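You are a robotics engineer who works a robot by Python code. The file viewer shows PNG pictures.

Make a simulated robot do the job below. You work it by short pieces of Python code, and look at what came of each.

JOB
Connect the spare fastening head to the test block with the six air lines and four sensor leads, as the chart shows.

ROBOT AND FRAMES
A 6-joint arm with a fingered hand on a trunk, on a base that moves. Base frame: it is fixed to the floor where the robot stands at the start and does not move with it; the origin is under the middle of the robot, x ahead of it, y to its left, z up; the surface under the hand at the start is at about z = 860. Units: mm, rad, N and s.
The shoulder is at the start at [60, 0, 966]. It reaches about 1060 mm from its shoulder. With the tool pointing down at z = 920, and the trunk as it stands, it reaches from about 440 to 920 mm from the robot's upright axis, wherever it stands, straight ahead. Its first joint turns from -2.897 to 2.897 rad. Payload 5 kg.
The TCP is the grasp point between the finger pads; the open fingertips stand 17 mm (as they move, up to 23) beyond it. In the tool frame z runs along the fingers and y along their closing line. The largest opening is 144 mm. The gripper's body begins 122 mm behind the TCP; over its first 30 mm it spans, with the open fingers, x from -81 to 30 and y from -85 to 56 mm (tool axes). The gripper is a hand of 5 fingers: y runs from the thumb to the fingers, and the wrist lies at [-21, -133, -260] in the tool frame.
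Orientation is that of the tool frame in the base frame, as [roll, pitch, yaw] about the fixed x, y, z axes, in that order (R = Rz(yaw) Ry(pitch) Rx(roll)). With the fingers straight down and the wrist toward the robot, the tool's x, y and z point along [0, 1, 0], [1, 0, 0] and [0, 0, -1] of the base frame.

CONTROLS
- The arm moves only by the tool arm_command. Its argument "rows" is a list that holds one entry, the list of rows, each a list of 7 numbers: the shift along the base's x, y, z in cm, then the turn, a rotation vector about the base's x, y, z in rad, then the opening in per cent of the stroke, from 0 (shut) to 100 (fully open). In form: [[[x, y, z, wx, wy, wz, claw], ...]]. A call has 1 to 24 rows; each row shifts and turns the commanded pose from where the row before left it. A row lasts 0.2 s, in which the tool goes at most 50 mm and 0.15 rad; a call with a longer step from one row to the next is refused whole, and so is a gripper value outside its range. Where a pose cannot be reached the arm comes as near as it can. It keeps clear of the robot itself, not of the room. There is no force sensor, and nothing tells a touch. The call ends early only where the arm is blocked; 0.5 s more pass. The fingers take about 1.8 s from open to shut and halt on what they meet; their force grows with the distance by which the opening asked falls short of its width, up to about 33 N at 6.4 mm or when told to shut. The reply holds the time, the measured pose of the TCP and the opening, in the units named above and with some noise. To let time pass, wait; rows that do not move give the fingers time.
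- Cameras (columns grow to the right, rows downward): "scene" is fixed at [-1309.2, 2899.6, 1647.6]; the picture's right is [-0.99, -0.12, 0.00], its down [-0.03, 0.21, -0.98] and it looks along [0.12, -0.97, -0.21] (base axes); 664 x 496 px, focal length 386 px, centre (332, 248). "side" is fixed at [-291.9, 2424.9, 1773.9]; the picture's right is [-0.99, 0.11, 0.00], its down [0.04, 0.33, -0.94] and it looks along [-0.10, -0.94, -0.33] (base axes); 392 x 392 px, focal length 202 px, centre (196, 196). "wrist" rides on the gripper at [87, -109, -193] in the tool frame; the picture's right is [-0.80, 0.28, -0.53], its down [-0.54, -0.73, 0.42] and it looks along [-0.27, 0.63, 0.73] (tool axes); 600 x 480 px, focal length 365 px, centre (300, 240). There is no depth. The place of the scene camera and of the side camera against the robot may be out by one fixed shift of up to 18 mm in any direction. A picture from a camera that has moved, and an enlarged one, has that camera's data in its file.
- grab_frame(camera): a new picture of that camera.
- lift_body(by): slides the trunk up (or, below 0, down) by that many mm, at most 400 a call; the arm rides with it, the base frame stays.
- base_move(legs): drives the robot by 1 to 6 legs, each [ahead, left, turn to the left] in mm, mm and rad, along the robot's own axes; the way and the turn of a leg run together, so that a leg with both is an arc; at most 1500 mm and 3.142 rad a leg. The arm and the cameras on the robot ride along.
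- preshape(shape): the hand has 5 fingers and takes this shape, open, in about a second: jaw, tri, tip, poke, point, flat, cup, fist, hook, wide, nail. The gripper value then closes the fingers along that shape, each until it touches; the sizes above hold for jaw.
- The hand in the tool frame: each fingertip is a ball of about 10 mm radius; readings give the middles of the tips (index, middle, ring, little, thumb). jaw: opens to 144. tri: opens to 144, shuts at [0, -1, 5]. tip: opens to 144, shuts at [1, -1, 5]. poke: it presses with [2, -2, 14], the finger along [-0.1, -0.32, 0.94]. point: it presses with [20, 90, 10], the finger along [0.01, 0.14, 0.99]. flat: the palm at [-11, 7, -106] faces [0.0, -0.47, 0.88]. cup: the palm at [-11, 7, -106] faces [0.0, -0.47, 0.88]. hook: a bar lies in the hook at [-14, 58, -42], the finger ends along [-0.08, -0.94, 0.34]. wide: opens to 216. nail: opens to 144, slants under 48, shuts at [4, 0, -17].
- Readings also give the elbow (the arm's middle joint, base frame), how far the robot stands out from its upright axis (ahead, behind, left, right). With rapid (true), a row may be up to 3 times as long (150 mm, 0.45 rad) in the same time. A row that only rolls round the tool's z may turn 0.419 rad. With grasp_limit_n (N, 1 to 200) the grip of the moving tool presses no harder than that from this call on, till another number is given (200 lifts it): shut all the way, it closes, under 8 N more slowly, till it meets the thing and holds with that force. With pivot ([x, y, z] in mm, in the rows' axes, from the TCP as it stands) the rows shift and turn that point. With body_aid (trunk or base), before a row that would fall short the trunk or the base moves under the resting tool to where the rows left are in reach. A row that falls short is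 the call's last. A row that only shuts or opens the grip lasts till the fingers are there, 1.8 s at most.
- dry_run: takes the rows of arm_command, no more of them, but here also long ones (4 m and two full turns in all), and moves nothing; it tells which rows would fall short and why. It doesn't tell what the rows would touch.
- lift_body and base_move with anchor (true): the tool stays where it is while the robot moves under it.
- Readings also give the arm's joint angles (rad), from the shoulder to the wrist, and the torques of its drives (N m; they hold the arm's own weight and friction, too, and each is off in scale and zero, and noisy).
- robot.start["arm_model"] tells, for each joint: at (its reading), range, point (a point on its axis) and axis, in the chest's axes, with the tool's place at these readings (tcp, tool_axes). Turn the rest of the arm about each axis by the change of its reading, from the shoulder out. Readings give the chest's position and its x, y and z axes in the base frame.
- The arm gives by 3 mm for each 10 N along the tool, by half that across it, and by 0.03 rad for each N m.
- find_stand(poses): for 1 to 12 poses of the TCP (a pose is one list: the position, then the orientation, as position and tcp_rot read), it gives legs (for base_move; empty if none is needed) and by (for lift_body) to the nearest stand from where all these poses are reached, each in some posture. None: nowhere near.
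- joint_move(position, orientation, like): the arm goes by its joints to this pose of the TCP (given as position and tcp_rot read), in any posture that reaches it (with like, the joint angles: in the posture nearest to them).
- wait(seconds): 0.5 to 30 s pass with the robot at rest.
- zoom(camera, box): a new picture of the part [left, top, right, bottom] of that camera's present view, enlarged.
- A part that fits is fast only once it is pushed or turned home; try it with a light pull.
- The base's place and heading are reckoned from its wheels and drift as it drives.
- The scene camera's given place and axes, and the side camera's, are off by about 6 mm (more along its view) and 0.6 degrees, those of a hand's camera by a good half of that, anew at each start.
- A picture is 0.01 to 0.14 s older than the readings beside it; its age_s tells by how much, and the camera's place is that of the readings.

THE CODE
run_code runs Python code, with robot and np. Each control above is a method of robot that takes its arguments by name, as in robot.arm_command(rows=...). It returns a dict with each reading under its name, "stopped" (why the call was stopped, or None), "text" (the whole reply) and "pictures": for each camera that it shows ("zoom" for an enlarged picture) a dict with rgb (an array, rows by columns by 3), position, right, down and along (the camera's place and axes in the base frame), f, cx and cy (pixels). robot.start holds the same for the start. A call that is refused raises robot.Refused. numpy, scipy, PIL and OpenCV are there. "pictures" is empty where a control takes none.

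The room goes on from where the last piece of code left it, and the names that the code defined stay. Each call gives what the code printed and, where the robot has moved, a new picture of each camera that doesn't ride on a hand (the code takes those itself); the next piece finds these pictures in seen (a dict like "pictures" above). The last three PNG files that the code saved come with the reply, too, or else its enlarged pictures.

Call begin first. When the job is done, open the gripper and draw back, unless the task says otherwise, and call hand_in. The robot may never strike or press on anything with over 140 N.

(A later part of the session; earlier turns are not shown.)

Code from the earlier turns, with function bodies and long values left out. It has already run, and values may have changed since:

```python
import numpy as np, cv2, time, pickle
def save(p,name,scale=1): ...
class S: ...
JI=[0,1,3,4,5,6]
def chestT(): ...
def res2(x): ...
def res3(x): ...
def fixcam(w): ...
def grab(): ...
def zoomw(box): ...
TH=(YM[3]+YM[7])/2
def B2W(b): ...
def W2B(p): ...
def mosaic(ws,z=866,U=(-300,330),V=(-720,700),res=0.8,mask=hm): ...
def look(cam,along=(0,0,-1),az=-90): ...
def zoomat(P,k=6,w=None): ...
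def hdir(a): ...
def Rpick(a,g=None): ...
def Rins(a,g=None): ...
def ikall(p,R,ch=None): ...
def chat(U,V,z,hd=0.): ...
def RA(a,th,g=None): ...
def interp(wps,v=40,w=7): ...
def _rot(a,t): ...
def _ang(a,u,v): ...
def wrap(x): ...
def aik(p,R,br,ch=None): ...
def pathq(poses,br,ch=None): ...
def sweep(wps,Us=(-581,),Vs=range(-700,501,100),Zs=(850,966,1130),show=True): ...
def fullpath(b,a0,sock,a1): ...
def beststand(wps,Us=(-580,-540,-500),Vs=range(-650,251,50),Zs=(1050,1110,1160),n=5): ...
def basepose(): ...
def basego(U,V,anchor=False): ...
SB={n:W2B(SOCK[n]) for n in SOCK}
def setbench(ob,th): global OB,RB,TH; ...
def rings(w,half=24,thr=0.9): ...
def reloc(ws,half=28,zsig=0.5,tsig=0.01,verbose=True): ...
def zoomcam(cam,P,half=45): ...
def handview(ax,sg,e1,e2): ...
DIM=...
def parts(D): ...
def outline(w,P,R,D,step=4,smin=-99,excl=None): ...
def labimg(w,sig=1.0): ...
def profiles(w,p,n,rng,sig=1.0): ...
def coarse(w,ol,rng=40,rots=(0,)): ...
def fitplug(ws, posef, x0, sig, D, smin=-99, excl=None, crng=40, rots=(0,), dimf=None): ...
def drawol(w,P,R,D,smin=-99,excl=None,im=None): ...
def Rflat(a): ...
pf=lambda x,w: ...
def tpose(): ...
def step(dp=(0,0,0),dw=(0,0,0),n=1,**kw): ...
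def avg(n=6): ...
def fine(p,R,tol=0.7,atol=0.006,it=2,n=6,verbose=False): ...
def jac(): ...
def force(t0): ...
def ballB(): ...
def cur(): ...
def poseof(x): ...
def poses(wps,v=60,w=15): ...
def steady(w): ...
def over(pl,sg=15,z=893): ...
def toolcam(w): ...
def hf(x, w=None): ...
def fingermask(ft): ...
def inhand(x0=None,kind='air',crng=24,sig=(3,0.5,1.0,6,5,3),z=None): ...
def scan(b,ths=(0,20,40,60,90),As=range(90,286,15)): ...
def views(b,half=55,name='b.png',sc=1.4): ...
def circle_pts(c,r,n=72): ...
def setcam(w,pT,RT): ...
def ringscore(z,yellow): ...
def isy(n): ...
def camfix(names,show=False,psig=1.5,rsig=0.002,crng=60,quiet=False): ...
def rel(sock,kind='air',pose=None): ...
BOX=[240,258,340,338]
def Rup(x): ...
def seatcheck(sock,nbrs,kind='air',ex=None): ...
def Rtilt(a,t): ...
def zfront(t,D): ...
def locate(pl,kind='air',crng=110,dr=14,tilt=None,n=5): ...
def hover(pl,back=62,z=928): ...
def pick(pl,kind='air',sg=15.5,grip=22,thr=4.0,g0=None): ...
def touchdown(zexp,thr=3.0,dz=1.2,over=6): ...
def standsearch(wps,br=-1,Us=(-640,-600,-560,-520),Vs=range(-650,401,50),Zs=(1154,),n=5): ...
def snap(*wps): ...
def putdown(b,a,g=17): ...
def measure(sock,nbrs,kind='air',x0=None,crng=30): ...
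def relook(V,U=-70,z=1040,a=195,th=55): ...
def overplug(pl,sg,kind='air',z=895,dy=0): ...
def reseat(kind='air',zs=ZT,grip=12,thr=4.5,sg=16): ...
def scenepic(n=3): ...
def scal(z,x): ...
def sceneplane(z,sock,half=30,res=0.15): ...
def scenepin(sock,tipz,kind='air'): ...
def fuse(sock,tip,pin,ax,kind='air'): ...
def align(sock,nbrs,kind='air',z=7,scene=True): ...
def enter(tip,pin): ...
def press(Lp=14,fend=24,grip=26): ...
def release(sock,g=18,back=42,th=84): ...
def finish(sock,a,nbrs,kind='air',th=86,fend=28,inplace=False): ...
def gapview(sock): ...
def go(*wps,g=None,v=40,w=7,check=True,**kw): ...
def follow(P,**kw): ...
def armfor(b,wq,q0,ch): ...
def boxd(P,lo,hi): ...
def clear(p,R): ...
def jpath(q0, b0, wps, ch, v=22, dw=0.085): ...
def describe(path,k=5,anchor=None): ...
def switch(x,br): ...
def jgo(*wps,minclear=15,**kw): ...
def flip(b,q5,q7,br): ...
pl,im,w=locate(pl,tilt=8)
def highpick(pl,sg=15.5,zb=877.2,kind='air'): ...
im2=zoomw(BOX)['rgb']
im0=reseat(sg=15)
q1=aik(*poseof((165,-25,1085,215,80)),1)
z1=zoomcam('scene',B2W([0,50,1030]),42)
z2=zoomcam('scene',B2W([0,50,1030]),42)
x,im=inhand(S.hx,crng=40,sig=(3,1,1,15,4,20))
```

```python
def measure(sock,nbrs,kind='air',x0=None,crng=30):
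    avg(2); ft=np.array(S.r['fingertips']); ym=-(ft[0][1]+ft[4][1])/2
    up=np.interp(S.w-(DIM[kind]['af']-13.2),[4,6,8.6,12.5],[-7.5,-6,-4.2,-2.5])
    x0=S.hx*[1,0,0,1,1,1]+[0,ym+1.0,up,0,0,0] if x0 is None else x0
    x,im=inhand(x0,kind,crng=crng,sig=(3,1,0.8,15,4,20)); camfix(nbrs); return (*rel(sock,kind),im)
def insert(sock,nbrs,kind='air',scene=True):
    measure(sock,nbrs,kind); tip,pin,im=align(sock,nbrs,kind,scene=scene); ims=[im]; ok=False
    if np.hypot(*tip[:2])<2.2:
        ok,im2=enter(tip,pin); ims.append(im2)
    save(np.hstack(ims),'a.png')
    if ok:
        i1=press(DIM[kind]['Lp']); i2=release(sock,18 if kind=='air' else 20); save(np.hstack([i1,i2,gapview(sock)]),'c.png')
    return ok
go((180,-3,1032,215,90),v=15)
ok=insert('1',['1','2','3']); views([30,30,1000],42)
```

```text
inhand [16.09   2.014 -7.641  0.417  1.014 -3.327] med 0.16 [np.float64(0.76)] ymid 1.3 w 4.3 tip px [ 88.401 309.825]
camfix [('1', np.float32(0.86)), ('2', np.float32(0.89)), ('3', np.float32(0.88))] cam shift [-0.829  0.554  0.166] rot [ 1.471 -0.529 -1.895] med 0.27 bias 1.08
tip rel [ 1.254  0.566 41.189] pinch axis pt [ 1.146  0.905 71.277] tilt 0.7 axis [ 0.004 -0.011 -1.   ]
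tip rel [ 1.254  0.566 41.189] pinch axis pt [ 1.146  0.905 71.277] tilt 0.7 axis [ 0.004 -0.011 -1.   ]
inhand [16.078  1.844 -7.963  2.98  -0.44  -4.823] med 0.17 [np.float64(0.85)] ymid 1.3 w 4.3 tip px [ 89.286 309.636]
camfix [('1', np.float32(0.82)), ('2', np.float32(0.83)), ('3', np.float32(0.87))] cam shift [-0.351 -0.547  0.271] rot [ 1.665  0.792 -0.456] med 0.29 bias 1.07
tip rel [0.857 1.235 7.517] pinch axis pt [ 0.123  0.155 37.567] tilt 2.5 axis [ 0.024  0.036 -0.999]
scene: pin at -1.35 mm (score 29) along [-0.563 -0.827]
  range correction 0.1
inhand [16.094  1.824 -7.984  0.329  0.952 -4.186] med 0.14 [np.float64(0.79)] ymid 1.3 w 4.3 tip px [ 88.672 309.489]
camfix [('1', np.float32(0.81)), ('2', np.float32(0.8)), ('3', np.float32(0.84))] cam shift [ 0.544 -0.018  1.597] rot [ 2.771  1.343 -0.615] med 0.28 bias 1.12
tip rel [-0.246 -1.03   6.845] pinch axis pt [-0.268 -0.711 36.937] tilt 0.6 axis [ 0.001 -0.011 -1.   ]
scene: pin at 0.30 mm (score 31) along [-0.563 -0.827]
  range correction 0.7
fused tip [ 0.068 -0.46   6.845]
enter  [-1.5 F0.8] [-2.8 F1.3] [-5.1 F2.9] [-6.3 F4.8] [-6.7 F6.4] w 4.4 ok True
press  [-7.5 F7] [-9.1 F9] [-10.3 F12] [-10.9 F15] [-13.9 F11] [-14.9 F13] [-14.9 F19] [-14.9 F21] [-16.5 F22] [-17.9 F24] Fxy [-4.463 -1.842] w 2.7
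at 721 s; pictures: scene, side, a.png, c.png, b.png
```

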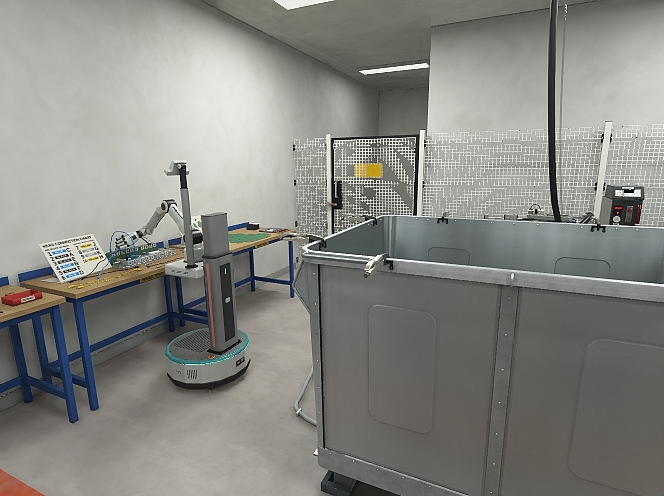

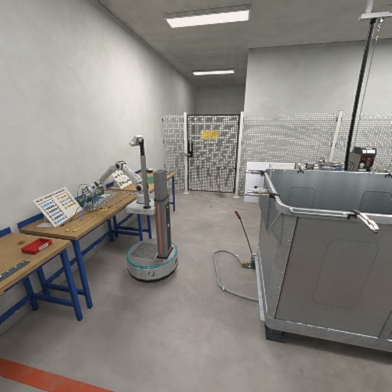

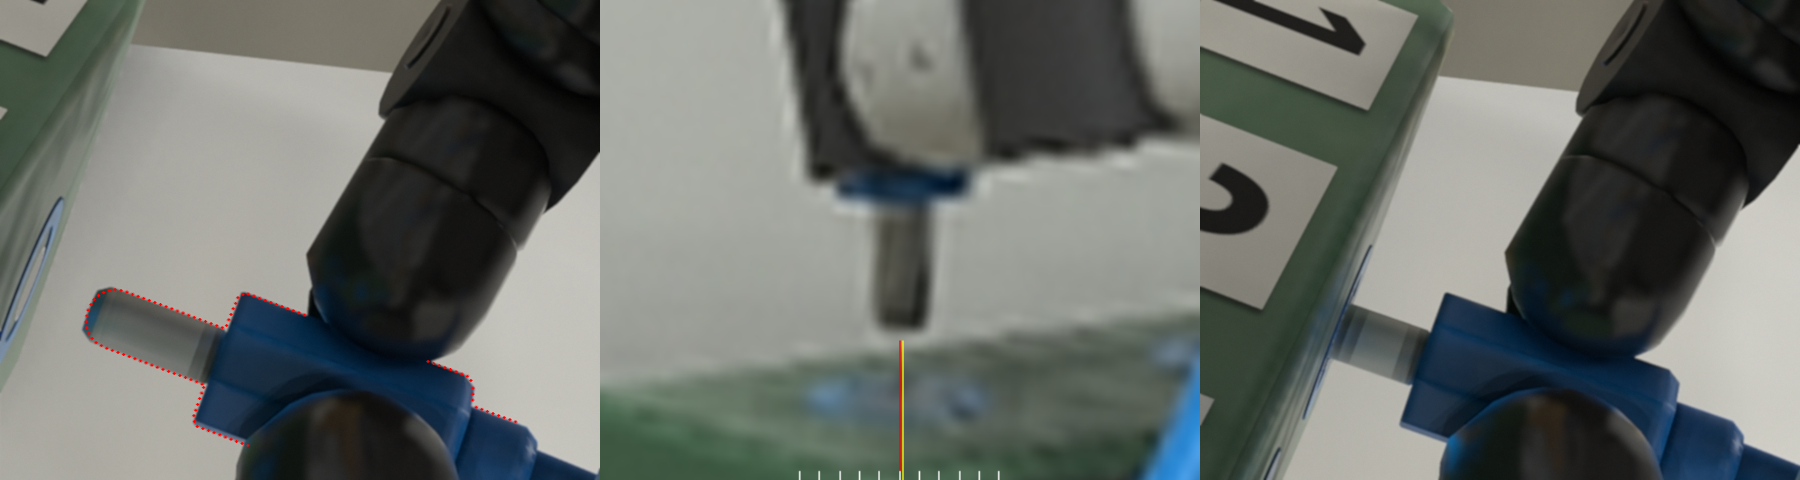

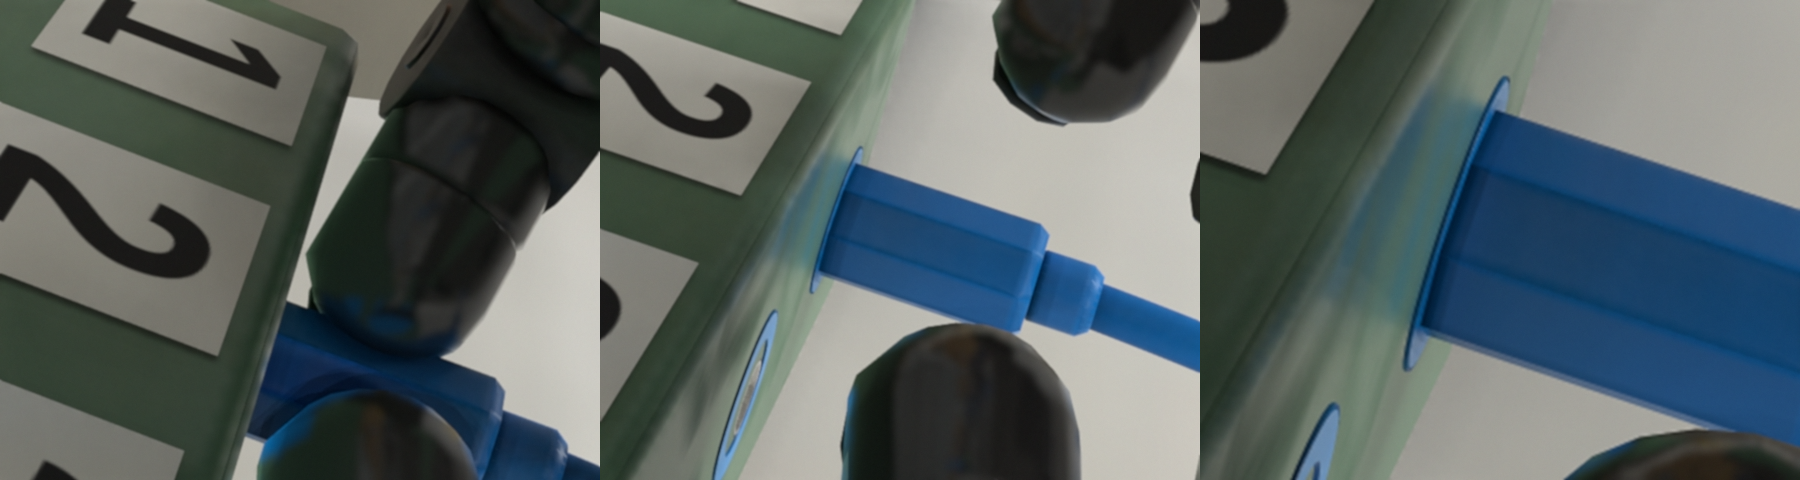

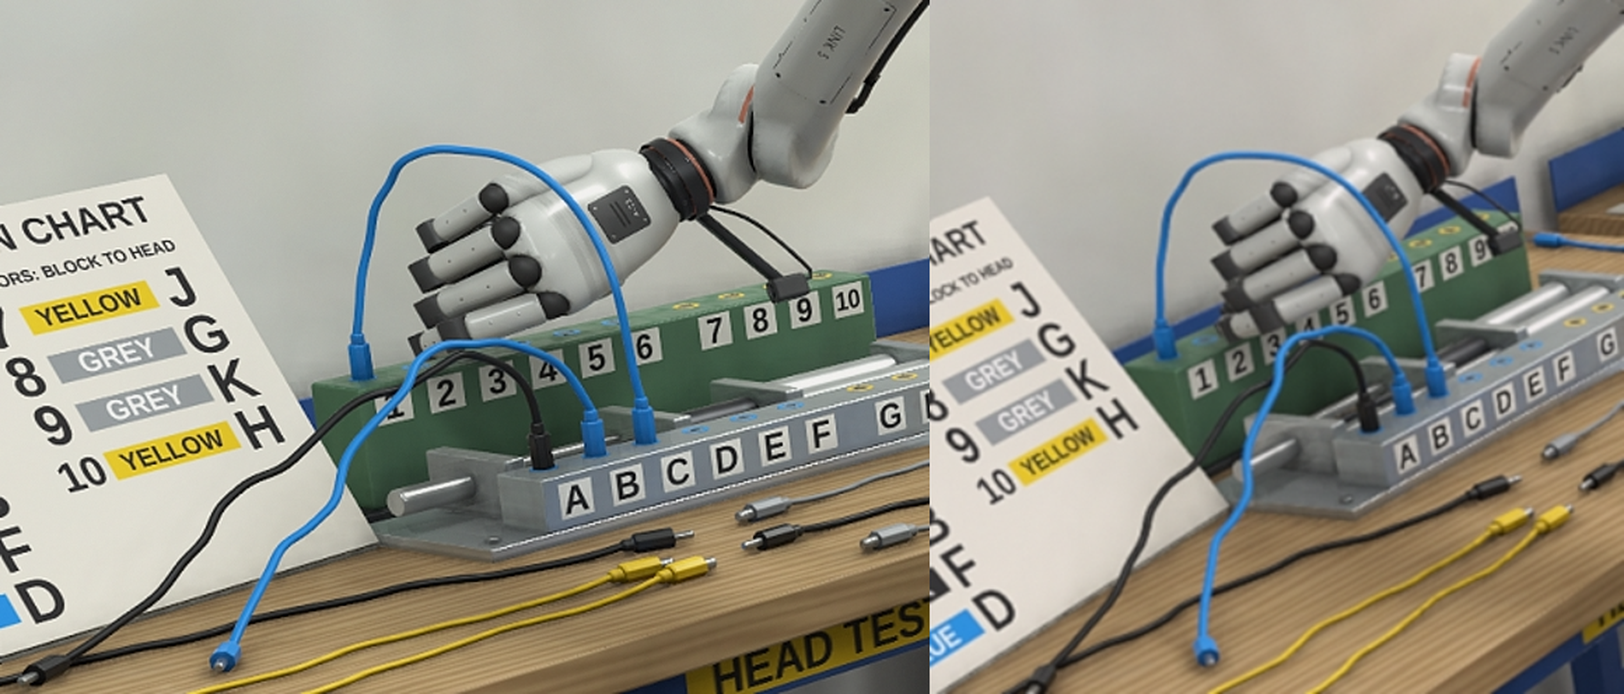

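```python
go((140,-150,1020,218,84),(110,-220,1130,215,70),v=20)
ws=snap((20,-200,1200,215,40))
x=(-150,-100,1180,130,10); q=aik(*poseof(x),1); print(q)
jgo((0,-250,1260,0.5,1.0,1.2),(-60,-220,1250,0.4,0.8,-0.4),(*x[:3],*q[4:])); ws+=snap(x,(-100,0,1200,150,10))
save(np.hstack([w['rgb'] for w in ws]),'a.png'); views([30,100,1000],42)
```

```text
[ 0.212 -0.264  0.     2.029  0.275  1.363 -1.451]
at 742 s; pictures: scene, side, a.png, b.png
```

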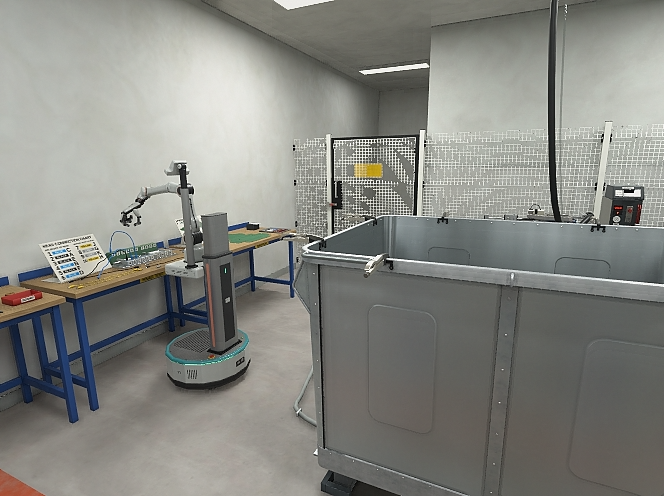

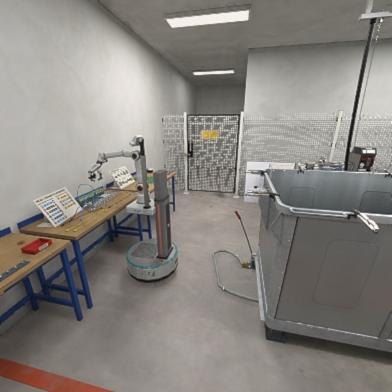

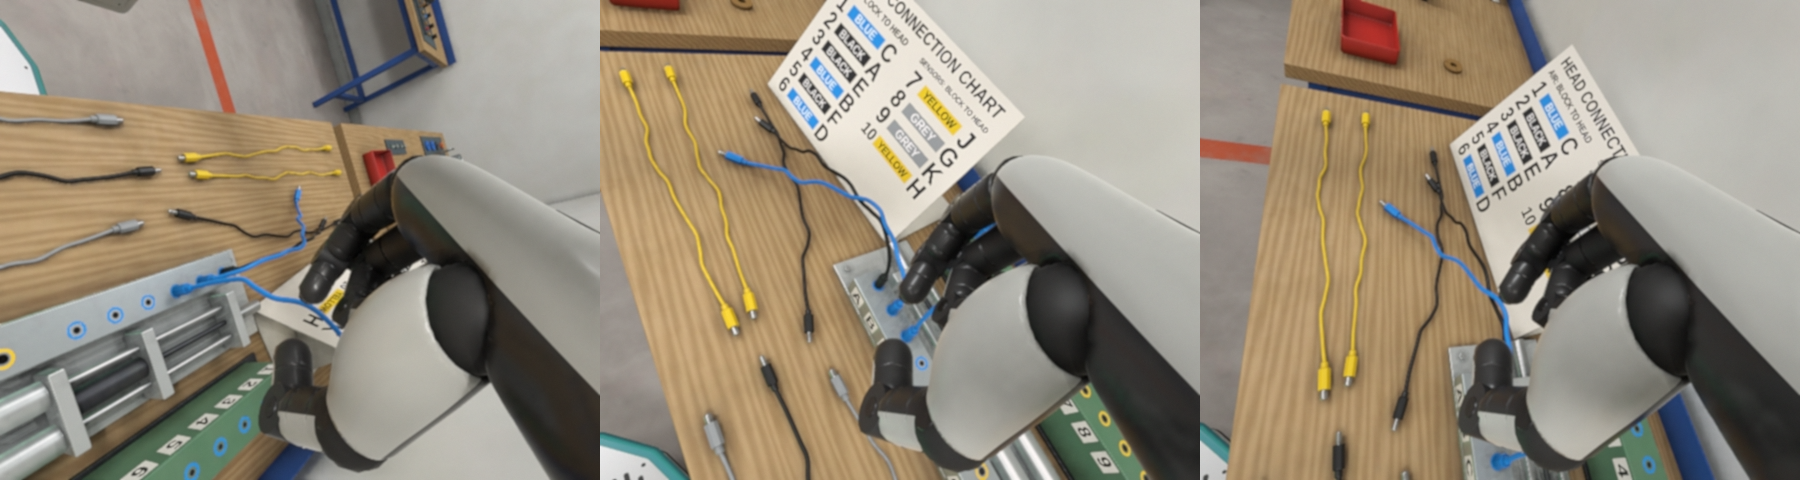

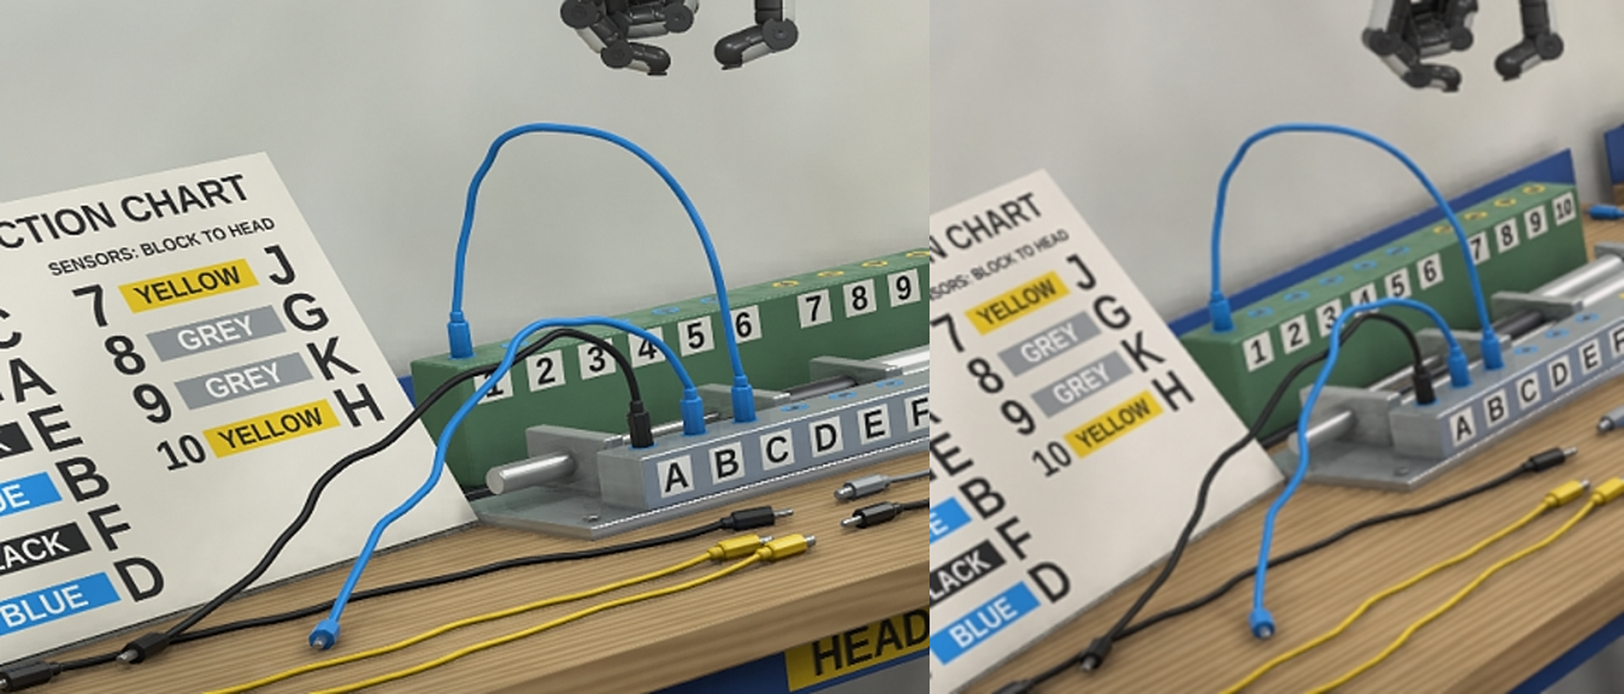

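```python
def stands2(pk,ins,br=1,Us=(-640,-600,-560,-520),Vs=range(-600,351,50),Zs=(960,1030,1100,1160),n=8):
    res=[]; P1=poses(pk); P2=poses(ins)
    for U in Us:
        for V in Vs:
            if U>-600 and (V>300 or V<-380): continue
            for z in Zs:
                ch=chat(U,V,z,TH); m1,Q1=pathq(P1,br,ch)
                if m1<=0: continue
                m2,Q2=pathq(P2,br,ch)
                if m2>0: res.append((round(float(min(m1,m2)),2),U,V,z,Q1[-1][JI].round(2),Q2[-1][JI].round(2)))
    for r in sorted(res,key=lambda r:-r[0])[:n]: print(r)
def inspath(sock,a=215):
    s=SB[sock]; return [(s[0]-20,s[1]-40,s[2]+130,a,80),(s[0],s[1],s[2]+70,a,90),(s[0],s[1],s[2]+14,a,90)]
stands2([(-10,330,950,118,5),(-18,372,876,118,5),(-70,370,873,100,0)],inspath('2'))
print(clear(*poseof((-18,372,876,118,5))),clear(*poseof((-18,372,876,105,5))))
```

```text
(0.31, -520, -350, 1100, array([-1.13,  0.88,  1.31, -1.  ,  0.53,  1.64]), array([-0.13,  0.64,  1.77,  1.34,  1.28,  2.19]))
(0.3, -600, -350, 1160, array([-1.03,  1.09,  1.08, -0.89,  0.47,  1.48]), array([-0.12,  0.93,  1.42,  1.29,  1.29,  2.26]))
(0.26, -560, -350, 1100, array([-1.08,  0.93,  1.22, -0.9 ,  0.52,  1.5 ]), array([-0.13,  0.73,  1.61,  1.29,  1.28,  2.27]))
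(0.25, -560, -350, 1160, array([-1.08,  1.03,  1.2 , -1.02,  0.46,  1.66]), array([-0.13,  0.84,  1.59,  1.34,  1.29,  2.16]))
(0.24, -600, -300, 1100, array([-0.99,  0.86,  1.33, -0.89,  0.42,  1.48]), array([-0.04,  0.81,  1.46,  1.17,  1.36,  2.32]))
(0.24, -520, -200, 960, array([-1.01,  0.34,  1.8 , -0.83,  0.48,  1.4 ]), array([0.14, 0.42, 1.72, 0.95, 1.55, 2.38]))
(0.23, -560, -250, 1030, array([-1.  ,  0.6 ,  1.6 , -0.9 ,  0.42,  1.5 ]), array([0.05, 0.6 , 1.62, 1.07, 1.44, 2.34]))
(0.23, -560, -150, 960, array([-0.89,  0.3 ,  1.86, -0.7 ,  0.39,  1.24]), array([0.21, 0.54, 1.52, 0.86, 1.65, 2.39]))
{'chart': np.float64(5.767646066851807), 'block': np.float64(277.9386883824703), 'head': np.float64(200.45156020080427), 'table': np.float64(3.7430391920355532), 'wall': np.float64(252.07776881941044)} {'chart': np.float64(12.400891331927127), 'block': np.float64(267.56335858983726), 'head': np.float64(207.22292890356), 'table': np.float64(3.7430391920355532), 'wall': np.float64(268.62037752167254)}
at 742 s; pictures: none, as the robot has not moved
```

```python
go((-130,0,1230,150,10)); basego(-590,-320); print(cur(),S.q)
x=(-110,-230,1100,130,20); q=aik(*poseof(x),1); print(q); jgo((*x[:3],*q[4:])); ws=snap(x); reloc(ws)
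x=(-60,300,1030,110,5); q=aik(*poseof(x),1); print(q)
path=jpath(S.q,ballB(),[(-150,-50,1150,0.0,0.7,-0.3),(-100,220,1100,q[4],0.6,q[6]-0.2),(*x[:3],*q[4:])],chestT()); describe(path,5)
```

```text
base (array([-592.212, -320.887]), np.float64(-0.0146811835915176))
[-104.258 -167.386 1229.335  149.471   10.26 ] [-0.03  -0.096  0.     1.752  0.195  1.552 -1.539]
[ 0.02  -0.277  0.     2.221  0.365  0.913 -1.319]
reloc ['D', 'E', 'F'] shift [ 0.864  0.302 -0.003] dth 0.0013 rms px 0.03
[-0.934  0.593  0.     1.365 -0.462  0.612  0.714]
[-114. -214. 1107.] pin [-0.6   0.73 -0.34] y [ 0.77  0.64 -0.  ] q [-0.03 -0.29  2.22  0.33  0.9  -1.23] head 196 
[-131. -139. 1126.] pin [-0.56  0.77 -0.32] y [0.81 0.59 0.01] q [-0.26 -0.34  2.21  0.18  0.81 -0.81] head 220 
[-147.  -65. 1146.] pin [-0.5   0.83 -0.26] y [0.85 0.53 0.05] q [-0.48 -0.35  2.19  0.03  0.72 -0.38] head 245 
[-135.   33. 1135.] pin [-0.51  0.83 -0.24] y [0.85 0.53 0.02] q [-0.68 -0.14  2.03 -0.14  0.67 -0.05] head 229 
[-115.  137. 1115.] pin [-0.49  0.84 -0.23] y [0.86 0.51 0.03] q [-0.83  0.1   1.82 -0.32  0.63  0.26] head 220 
[ -93.  233. 1088.] pin [-0.44  0.88 -0.18] y [0.89 0.45 0.06] q [-0.92  0.34  1.6  -0.46  0.6   0.55] chart 207 
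[ -60.  300. 1030.] pin [-0.34  0.94 -0.09] y [ 0.94  0.34 -0.  ] q [-0.93  0.59  1.37 -0.46  0.61  0.71] chart 139 
[ -60.  300. 1030.] pin [-0.34  0.94 -0.09] y [ 0.94  0.34 -0.  ] q [-0.93  0.59  1.37 -0.46  0.61  0.71] chart 139
at 748 s; pictures: scene, side
```

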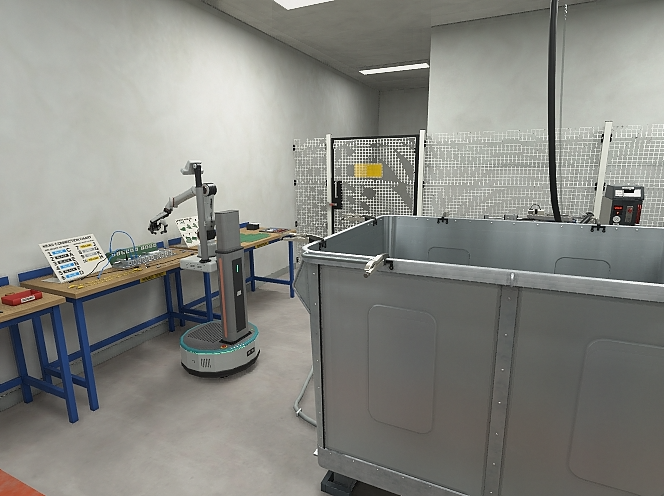

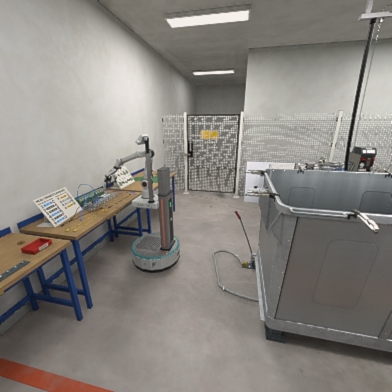

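```python
jgo((-150,-50,1150,0.0,0.7,-0.3),(-100,220,1100,q[4],0.6,q[6]-0.2),(*x[:3],*q[4:]))
pl=[-25,386,867,118]; go((-25,330,975,108,5),g=15); print(clear(S.p,S.R)); pl,im,w=locate(pl,tilt=10); save(np.hstack([w['rgb'],im]),'a.png',1.4)
```

```text
{'chart': np.float64(74.40016695463538), 'block': np.float64(249.82415854286074), 'head': np.float64(202.14303180931202), 'table': np.float64(101.37371254883294), 'wall': np.float64(269.2104636984304)}
plug [-24.135 387.692 867.398 117.621   1.53 ] med 0.47 [np.float64(0.8)]
at 758 s; pictures: scene, side, a.png
```

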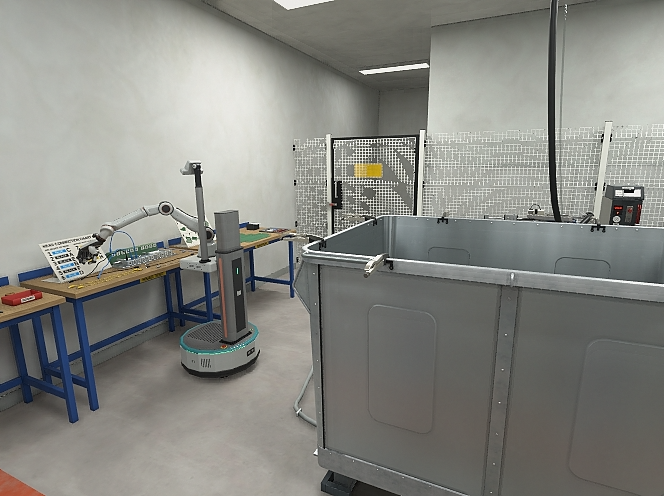

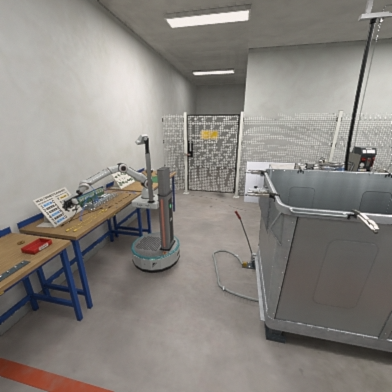

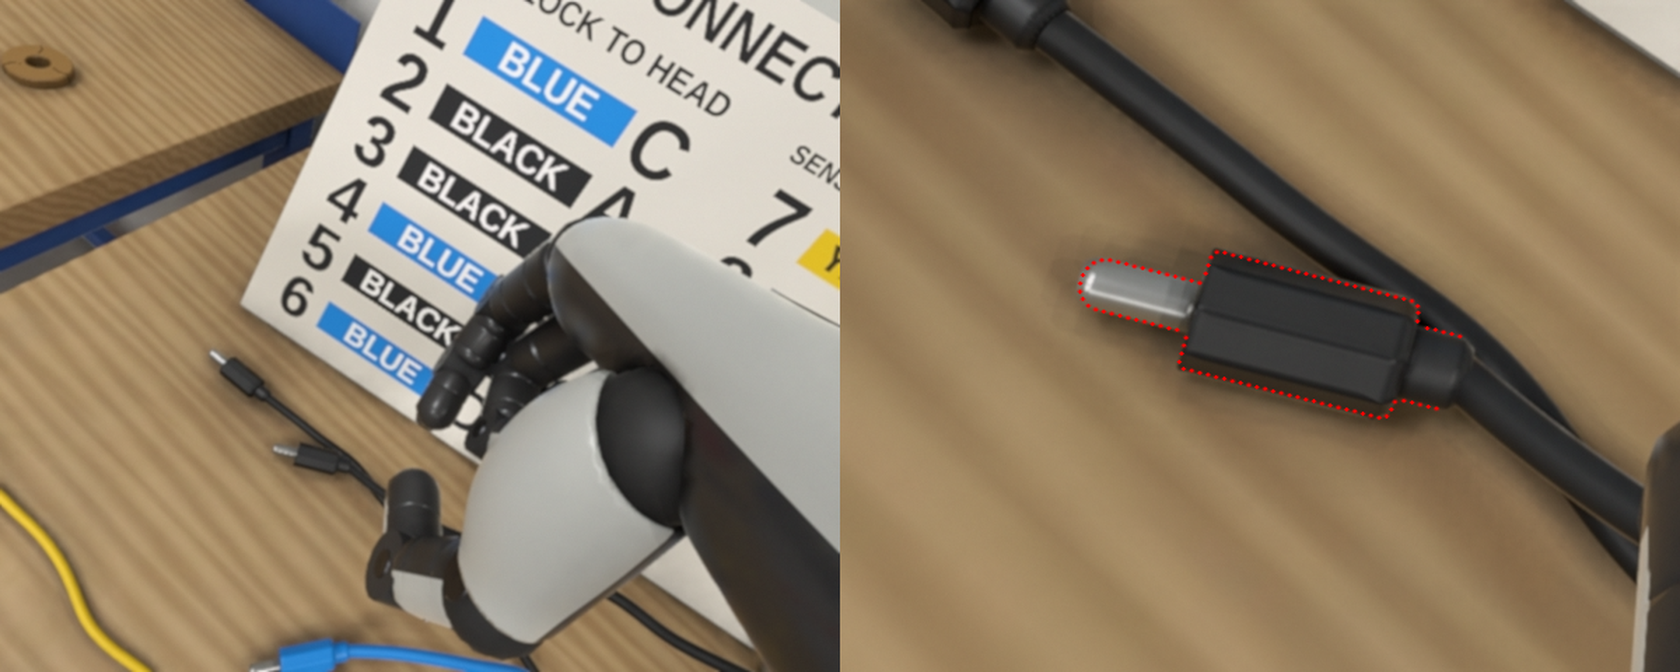

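```python
pl[3]-=5
im=highpick(pl,15,zb=877.6); print(clear(S.p,S.R)['chart'])
go((-55,372,888,105,0),v=12); im2=zoomw(BOX)['rgb']; save(np.hstack([im,im2]),'a.png'); print(S.w)
```

```text
over [0.437 0.358 0.128]
high pinch 5.8 5.9
14.145373809201384
5.9
at 768 s; pictures: scene, side, a.png
```

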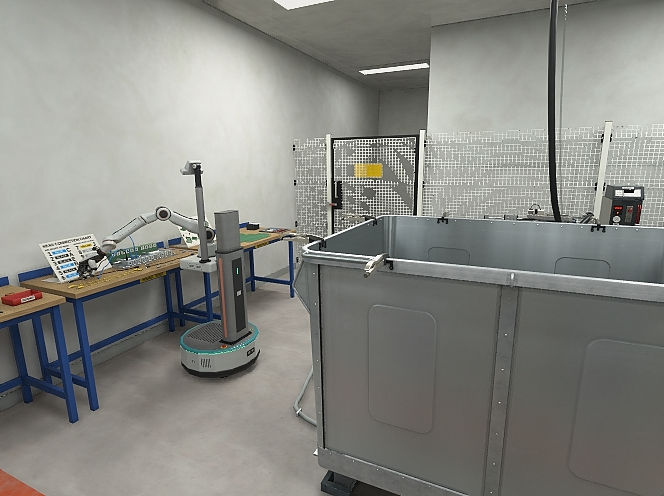

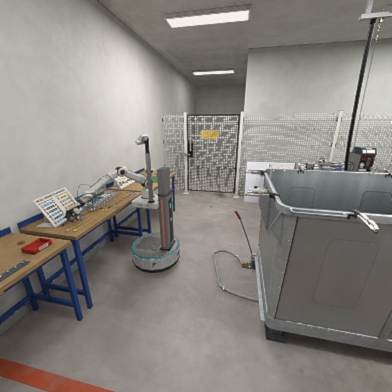

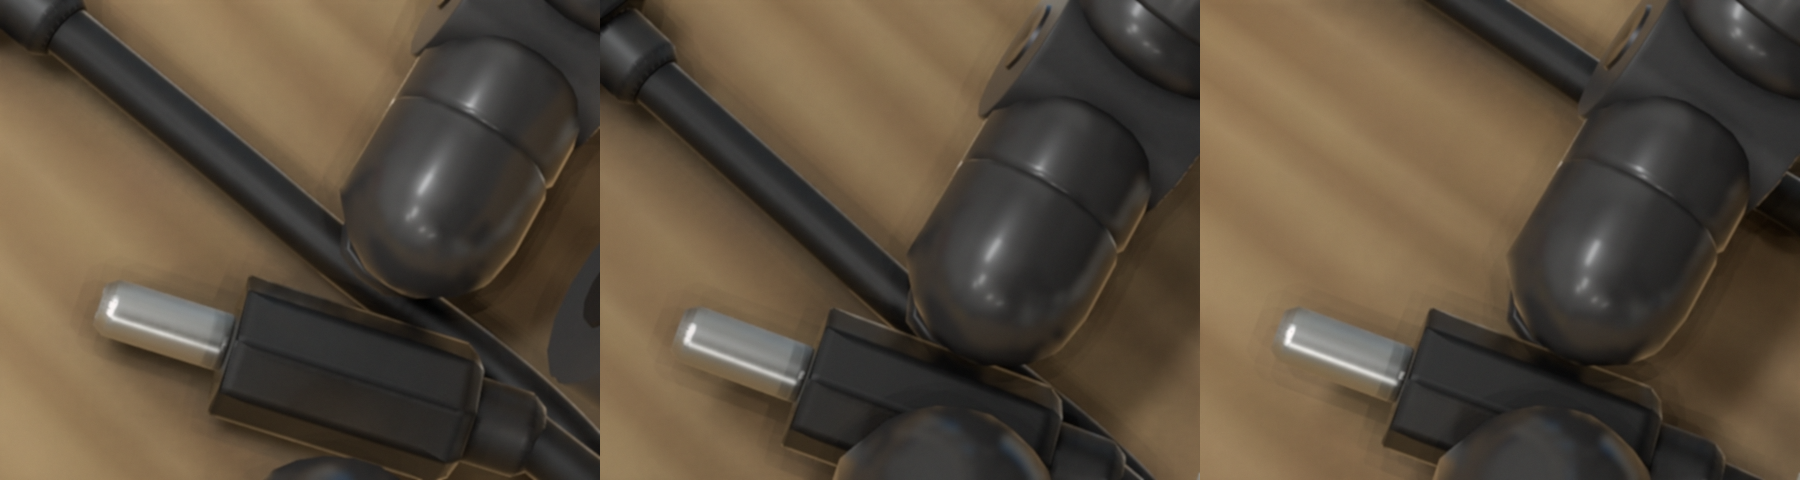

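```python
ch=chestT(); q0=aik(*poseof((-40,345,960,105,5)),1); q1=aik(*poseof((165,-85,1110,218,80)),1); print(q0,q1)
WP=[(-5,270,1090,-0.4,0.65,1.0),(30,160,1200,0.0,0.7,1.2),(70,40,1270,0.5,0.8,1.5),(125,-60,1230,0.9,1.1,2.0),(165,-85,1110,*q1[4:])]
path=jpath(q0,(-40,345,960),WP,ch); describe(path,3,'A')
```

```text
[-0.97   0.798  0.     1.202 -0.621  0.614  0.954] [-0.028  0.595  0.     1.376  0.831  1.468  2.749]
[-36. 336. 976.] pin [-0.23  0.97 -0.06] y [ 0.97  0.23 -0.01] q [-0.96  0.76  1.23 -0.59  0.62  0.96] chart 86 L 319
[ -23.  307. 1025.] pin [-0.13  0.99  0.03] y [ 0.99  0.13 -0.05] q [-0.91  0.65  1.29 -0.51  0.63  0.98] chart 105 L 299
[  -9.  279. 1074.] pin [-0.03  0.99  0.12] y [ 1.    0.04 -0.08] q [-0.86  0.55  1.35 -0.43  0.65  0.99] chart 123 L 289
[   4.  242. 1118.] pin [0.15 0.96 0.25] y [ 0.98 -0.1  -0.19] q [-0.79  0.45  1.41 -0.3   0.66  1.05] chart 138 L 279
[  17.  201. 1159.] pin [0.35 0.86 0.37] y [ 0.91 -0.23 -0.33] q [-0.71  0.35  1.48 -0.15  0.68  1.12] chart 152 L 276
[  30.  160. 1200.] pin [0.54 0.71 0.45] y [ 0.82 -0.32 -0.48] q [-0.63  0.26  1.54  0.    0.7   1.2 ] chart 169 L 286
[  47.  109. 1230.] pin [0.78 0.43 0.45] y [ 0.61 -0.35 -0.71] q [-0.52  0.18  1.6   0.21  0.74  1.33] chart 181 L 295
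[  64.   57. 1260.] pin [0.93 0.12 0.35] y [ 0.37 -0.26 -0.89] q [-0.41  0.12  1.66  0.43  0.79  1.46] chart 200 L 316
[  88.    7. 1257.] pin [ 0.98 -0.19  0.02] y [ 0.02 -0.02 -1.  ] q [-0.29  0.13  1.68  0.63  0.9   1.67] chart 203 L 319
[ 116.  -43. 1237.] pin [ 0.82 -0.35 -0.44] y [-0.32  0.36 -0.88] q [-0.17  0.19  1.69  0.83  1.05  1.92] wall 197 L 318
[ 134.  -66. 1203.] pin [ 0.57 -0.32 -0.75] y [-0.51  0.58 -0.64] q [-0.1   0.28  1.64  0.88  1.18  2.17] wall 169 L 305
[ 147.  -74. 1163.] pin [ 0.29 -0.25 -0.93] y [-0.62  0.69 -0.38] q [-0.07  0.4   1.54  0.86  1.3   2.42] wall 150 L 284
[ 161.  -82. 1123.] pin [-0.03 -0.15 -0.99] y [-0.63  0.77 -0.09] q [-0.04  0.54  1.42  0.84  1.43  2.67] wall 135 L 267
[ 165.  -85. 1110.] pin [-0.14 -0.11 -0.98] y [-0.62  0.79 -0.  ] q [-0.03  0.59  1.38  0.83  1.47  2.75] wall 131 L 263
at 768 s; pictures: none, as the robot has not moved
```

```python
im0=reseat(sg=15.5); go((-40,345,960,105,5),v=25)
jgo(*WP[:2]); z1=zoomcam('scene',B2W([30,50,1050]),45); print(S.w)
jgo(*WP[2:]); z2=zoomcam('scene',B2W([30,50,1050]),45); print(S.w,cur())
save(np.hstack([z1['rgb'],z2['rgb']]),'b.png',1.4); x,im=inhand(S.hx,crng=40,sig=(3,1,1,15,4,20)); save(np.hstack([im0,im,grab()['rgb']]),'a.png')
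```

```text
touch  [876.0 876.8 F-1.0] [874.6 875.3 F-0.9] [873.2 873.2 F-0.7] [871.8 872.2 F-1.3] [870.4 872.8 F2.9] [869.0 870.6 F5.6]
grip 10.2 10.1 [4.4, 13.1, -16.9] [2.8, -15.5, -18.9]
inhand [17.594  3.626 -3.345  6.262  0.636 -3.79 ] med 0.25 [np.float64(0.48)] ymid 1.2 w 8.8 tip px [ 73.67 304.96]
8.1
4.8 [ 165.919  -84.704 1109.901  218.512   80.218]
inhand [ 17.634   4.766  -3.953   8.991   0.556 -13.518] med 0.59 [np.float64(0.78)] ymid 1.8 w 4.8 tip px [ 68.438 319.896]
at 798 s; pictures: scene, side, b.png, a.png
```

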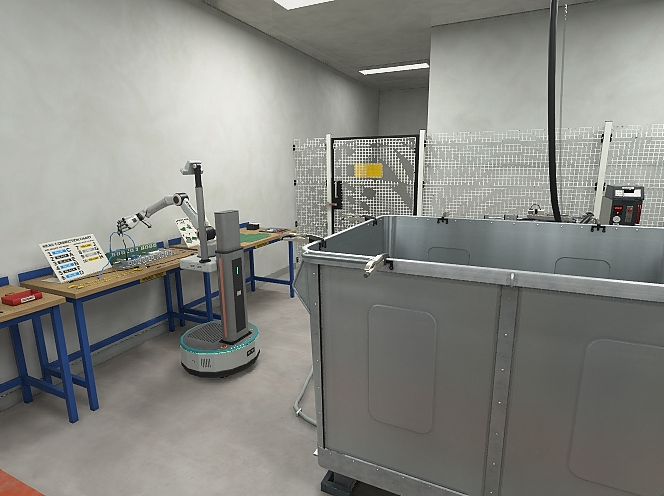

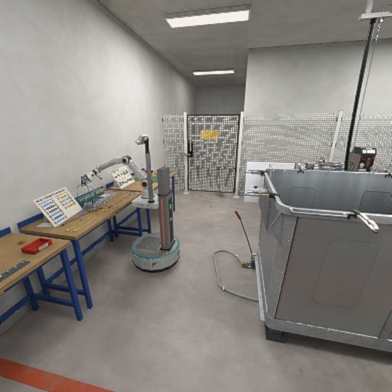

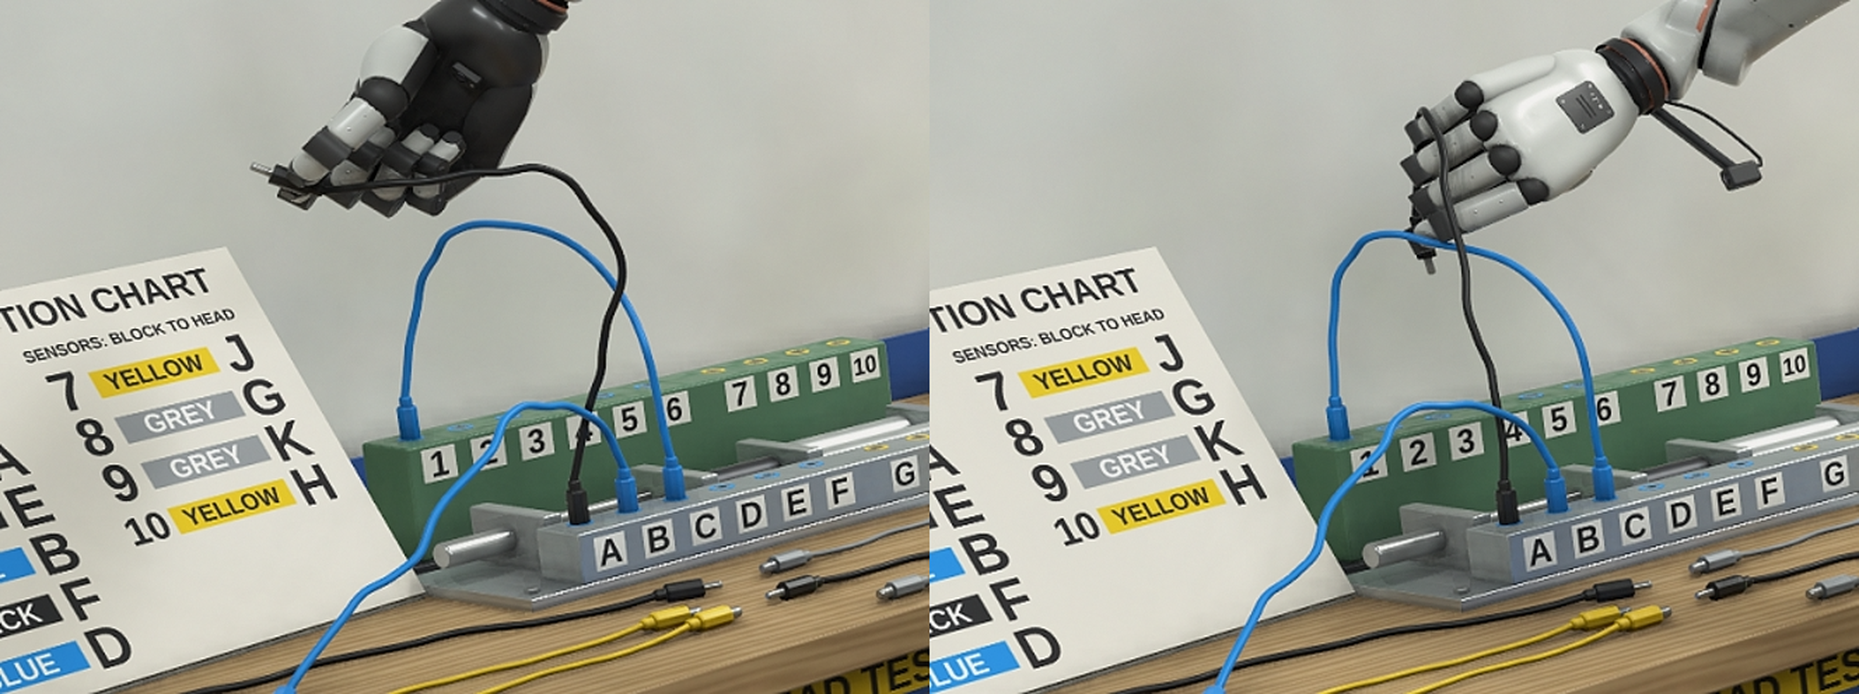

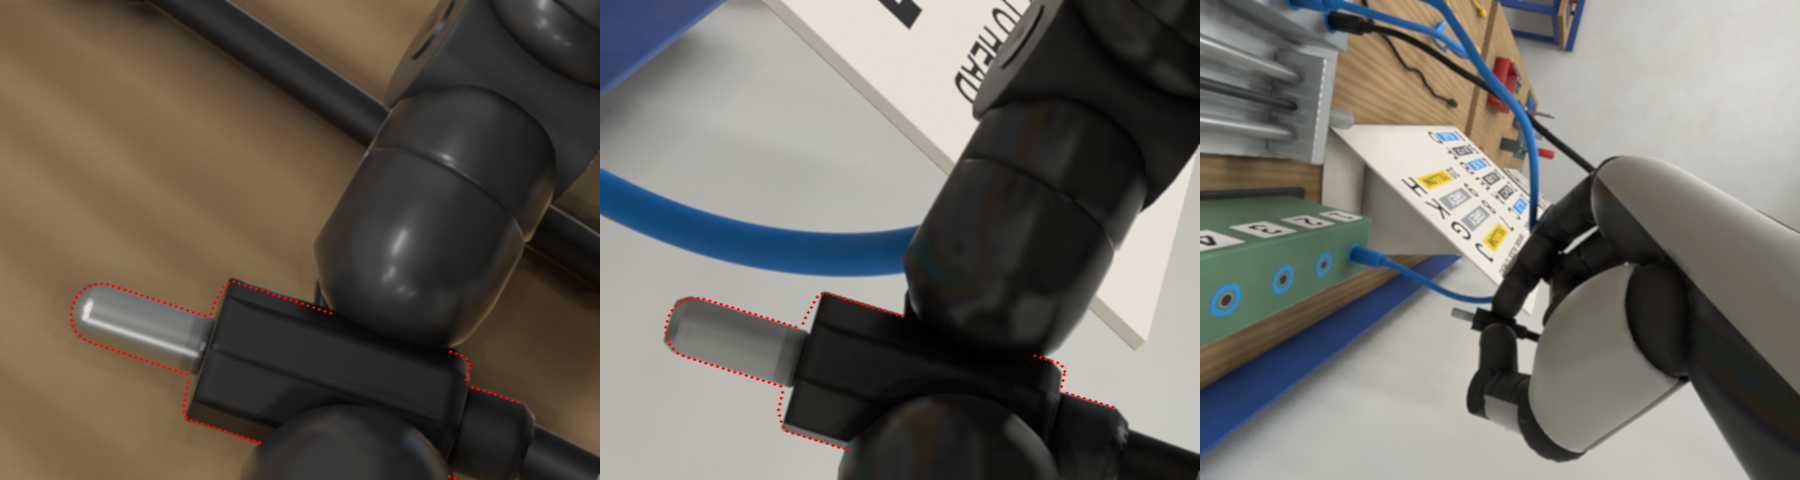

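```python
S.hx[3:]=0
go((178,-55,1055,216,88),(180,-45,1032,215,90),v=15)
ok=insert('2',['2','3','4']); views([30,30,1000],42)
```

```text
inhand [17.689  2.792 -7.747  1.523  2.24  -5.853] med 0.49 [np.float64(0.79)] ymid 1.4 w 3.9 tip px [ 69.723 314.594]
camfix [('2', np.float32(0.9)), ('3', np.float32(0.88)), ('4', np.float32(0.88))] cam shift [0.168 0.595 0.843] rot [-0.035  0.794 -1.629] med 0.30 bias 1.08
tip rel [ 3.794 -0.448 40.455] pinch axis pt [ 2.432  0.236 72.107] tilt 2.8 axis [ 0.043 -0.022 -0.999]
tip rel [ 3.794 -0.448 40.455] pinch axis pt [ 2.432  0.236 72.107] tilt 2.8 axis [ 0.043 -0.022 -0.999]
inhand [17.654  2.802 -7.626 -0.229  2.912 -5.612] med 0.52 [np.float64(0.81)] ymid 1.4 w 3.9 tip px [ 70.114 313.834]
camfix [('2', np.float32(0.78)), ('3', np.float32(0.81)), ('4', np.float32(0.87))] cam shift [0.965 0.522 0.459] rot [ 0.179  1.674 -0.402] med 0.26 bias 1.06
tip rel [-0.862 -0.795  6.05 ] pinch axis pt [-1.557  0.722 37.66 ] tilt 3.0 axis [ 0.022 -0.048 -0.999]
scene: pin at -0.60 mm (score 28) along [-0.571 -0.821]
  range correction 1.6
fused tip [-0.067  0.614  6.05 ]
enter  [-1.6 F-0.3] [-2.6 F0.3] [-3.4 F2.8] [-6.9 F5.2] [-7.5 F3.7] w 3.9 ok True
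press  [-8.5 F5] [-8.4 F8] [-9.7 F11] [-10.9 F13] [-11.3 F16] [-14.8 F12] [-15.5 F15] [-15.6 F20] [-15.7 F22] [-17.2 F24] [-18.1 F26] Fxy [-8.68  -1.658] w 3.1
at 827 s; pictures: scene, side, a.png, c.png, b.png
```

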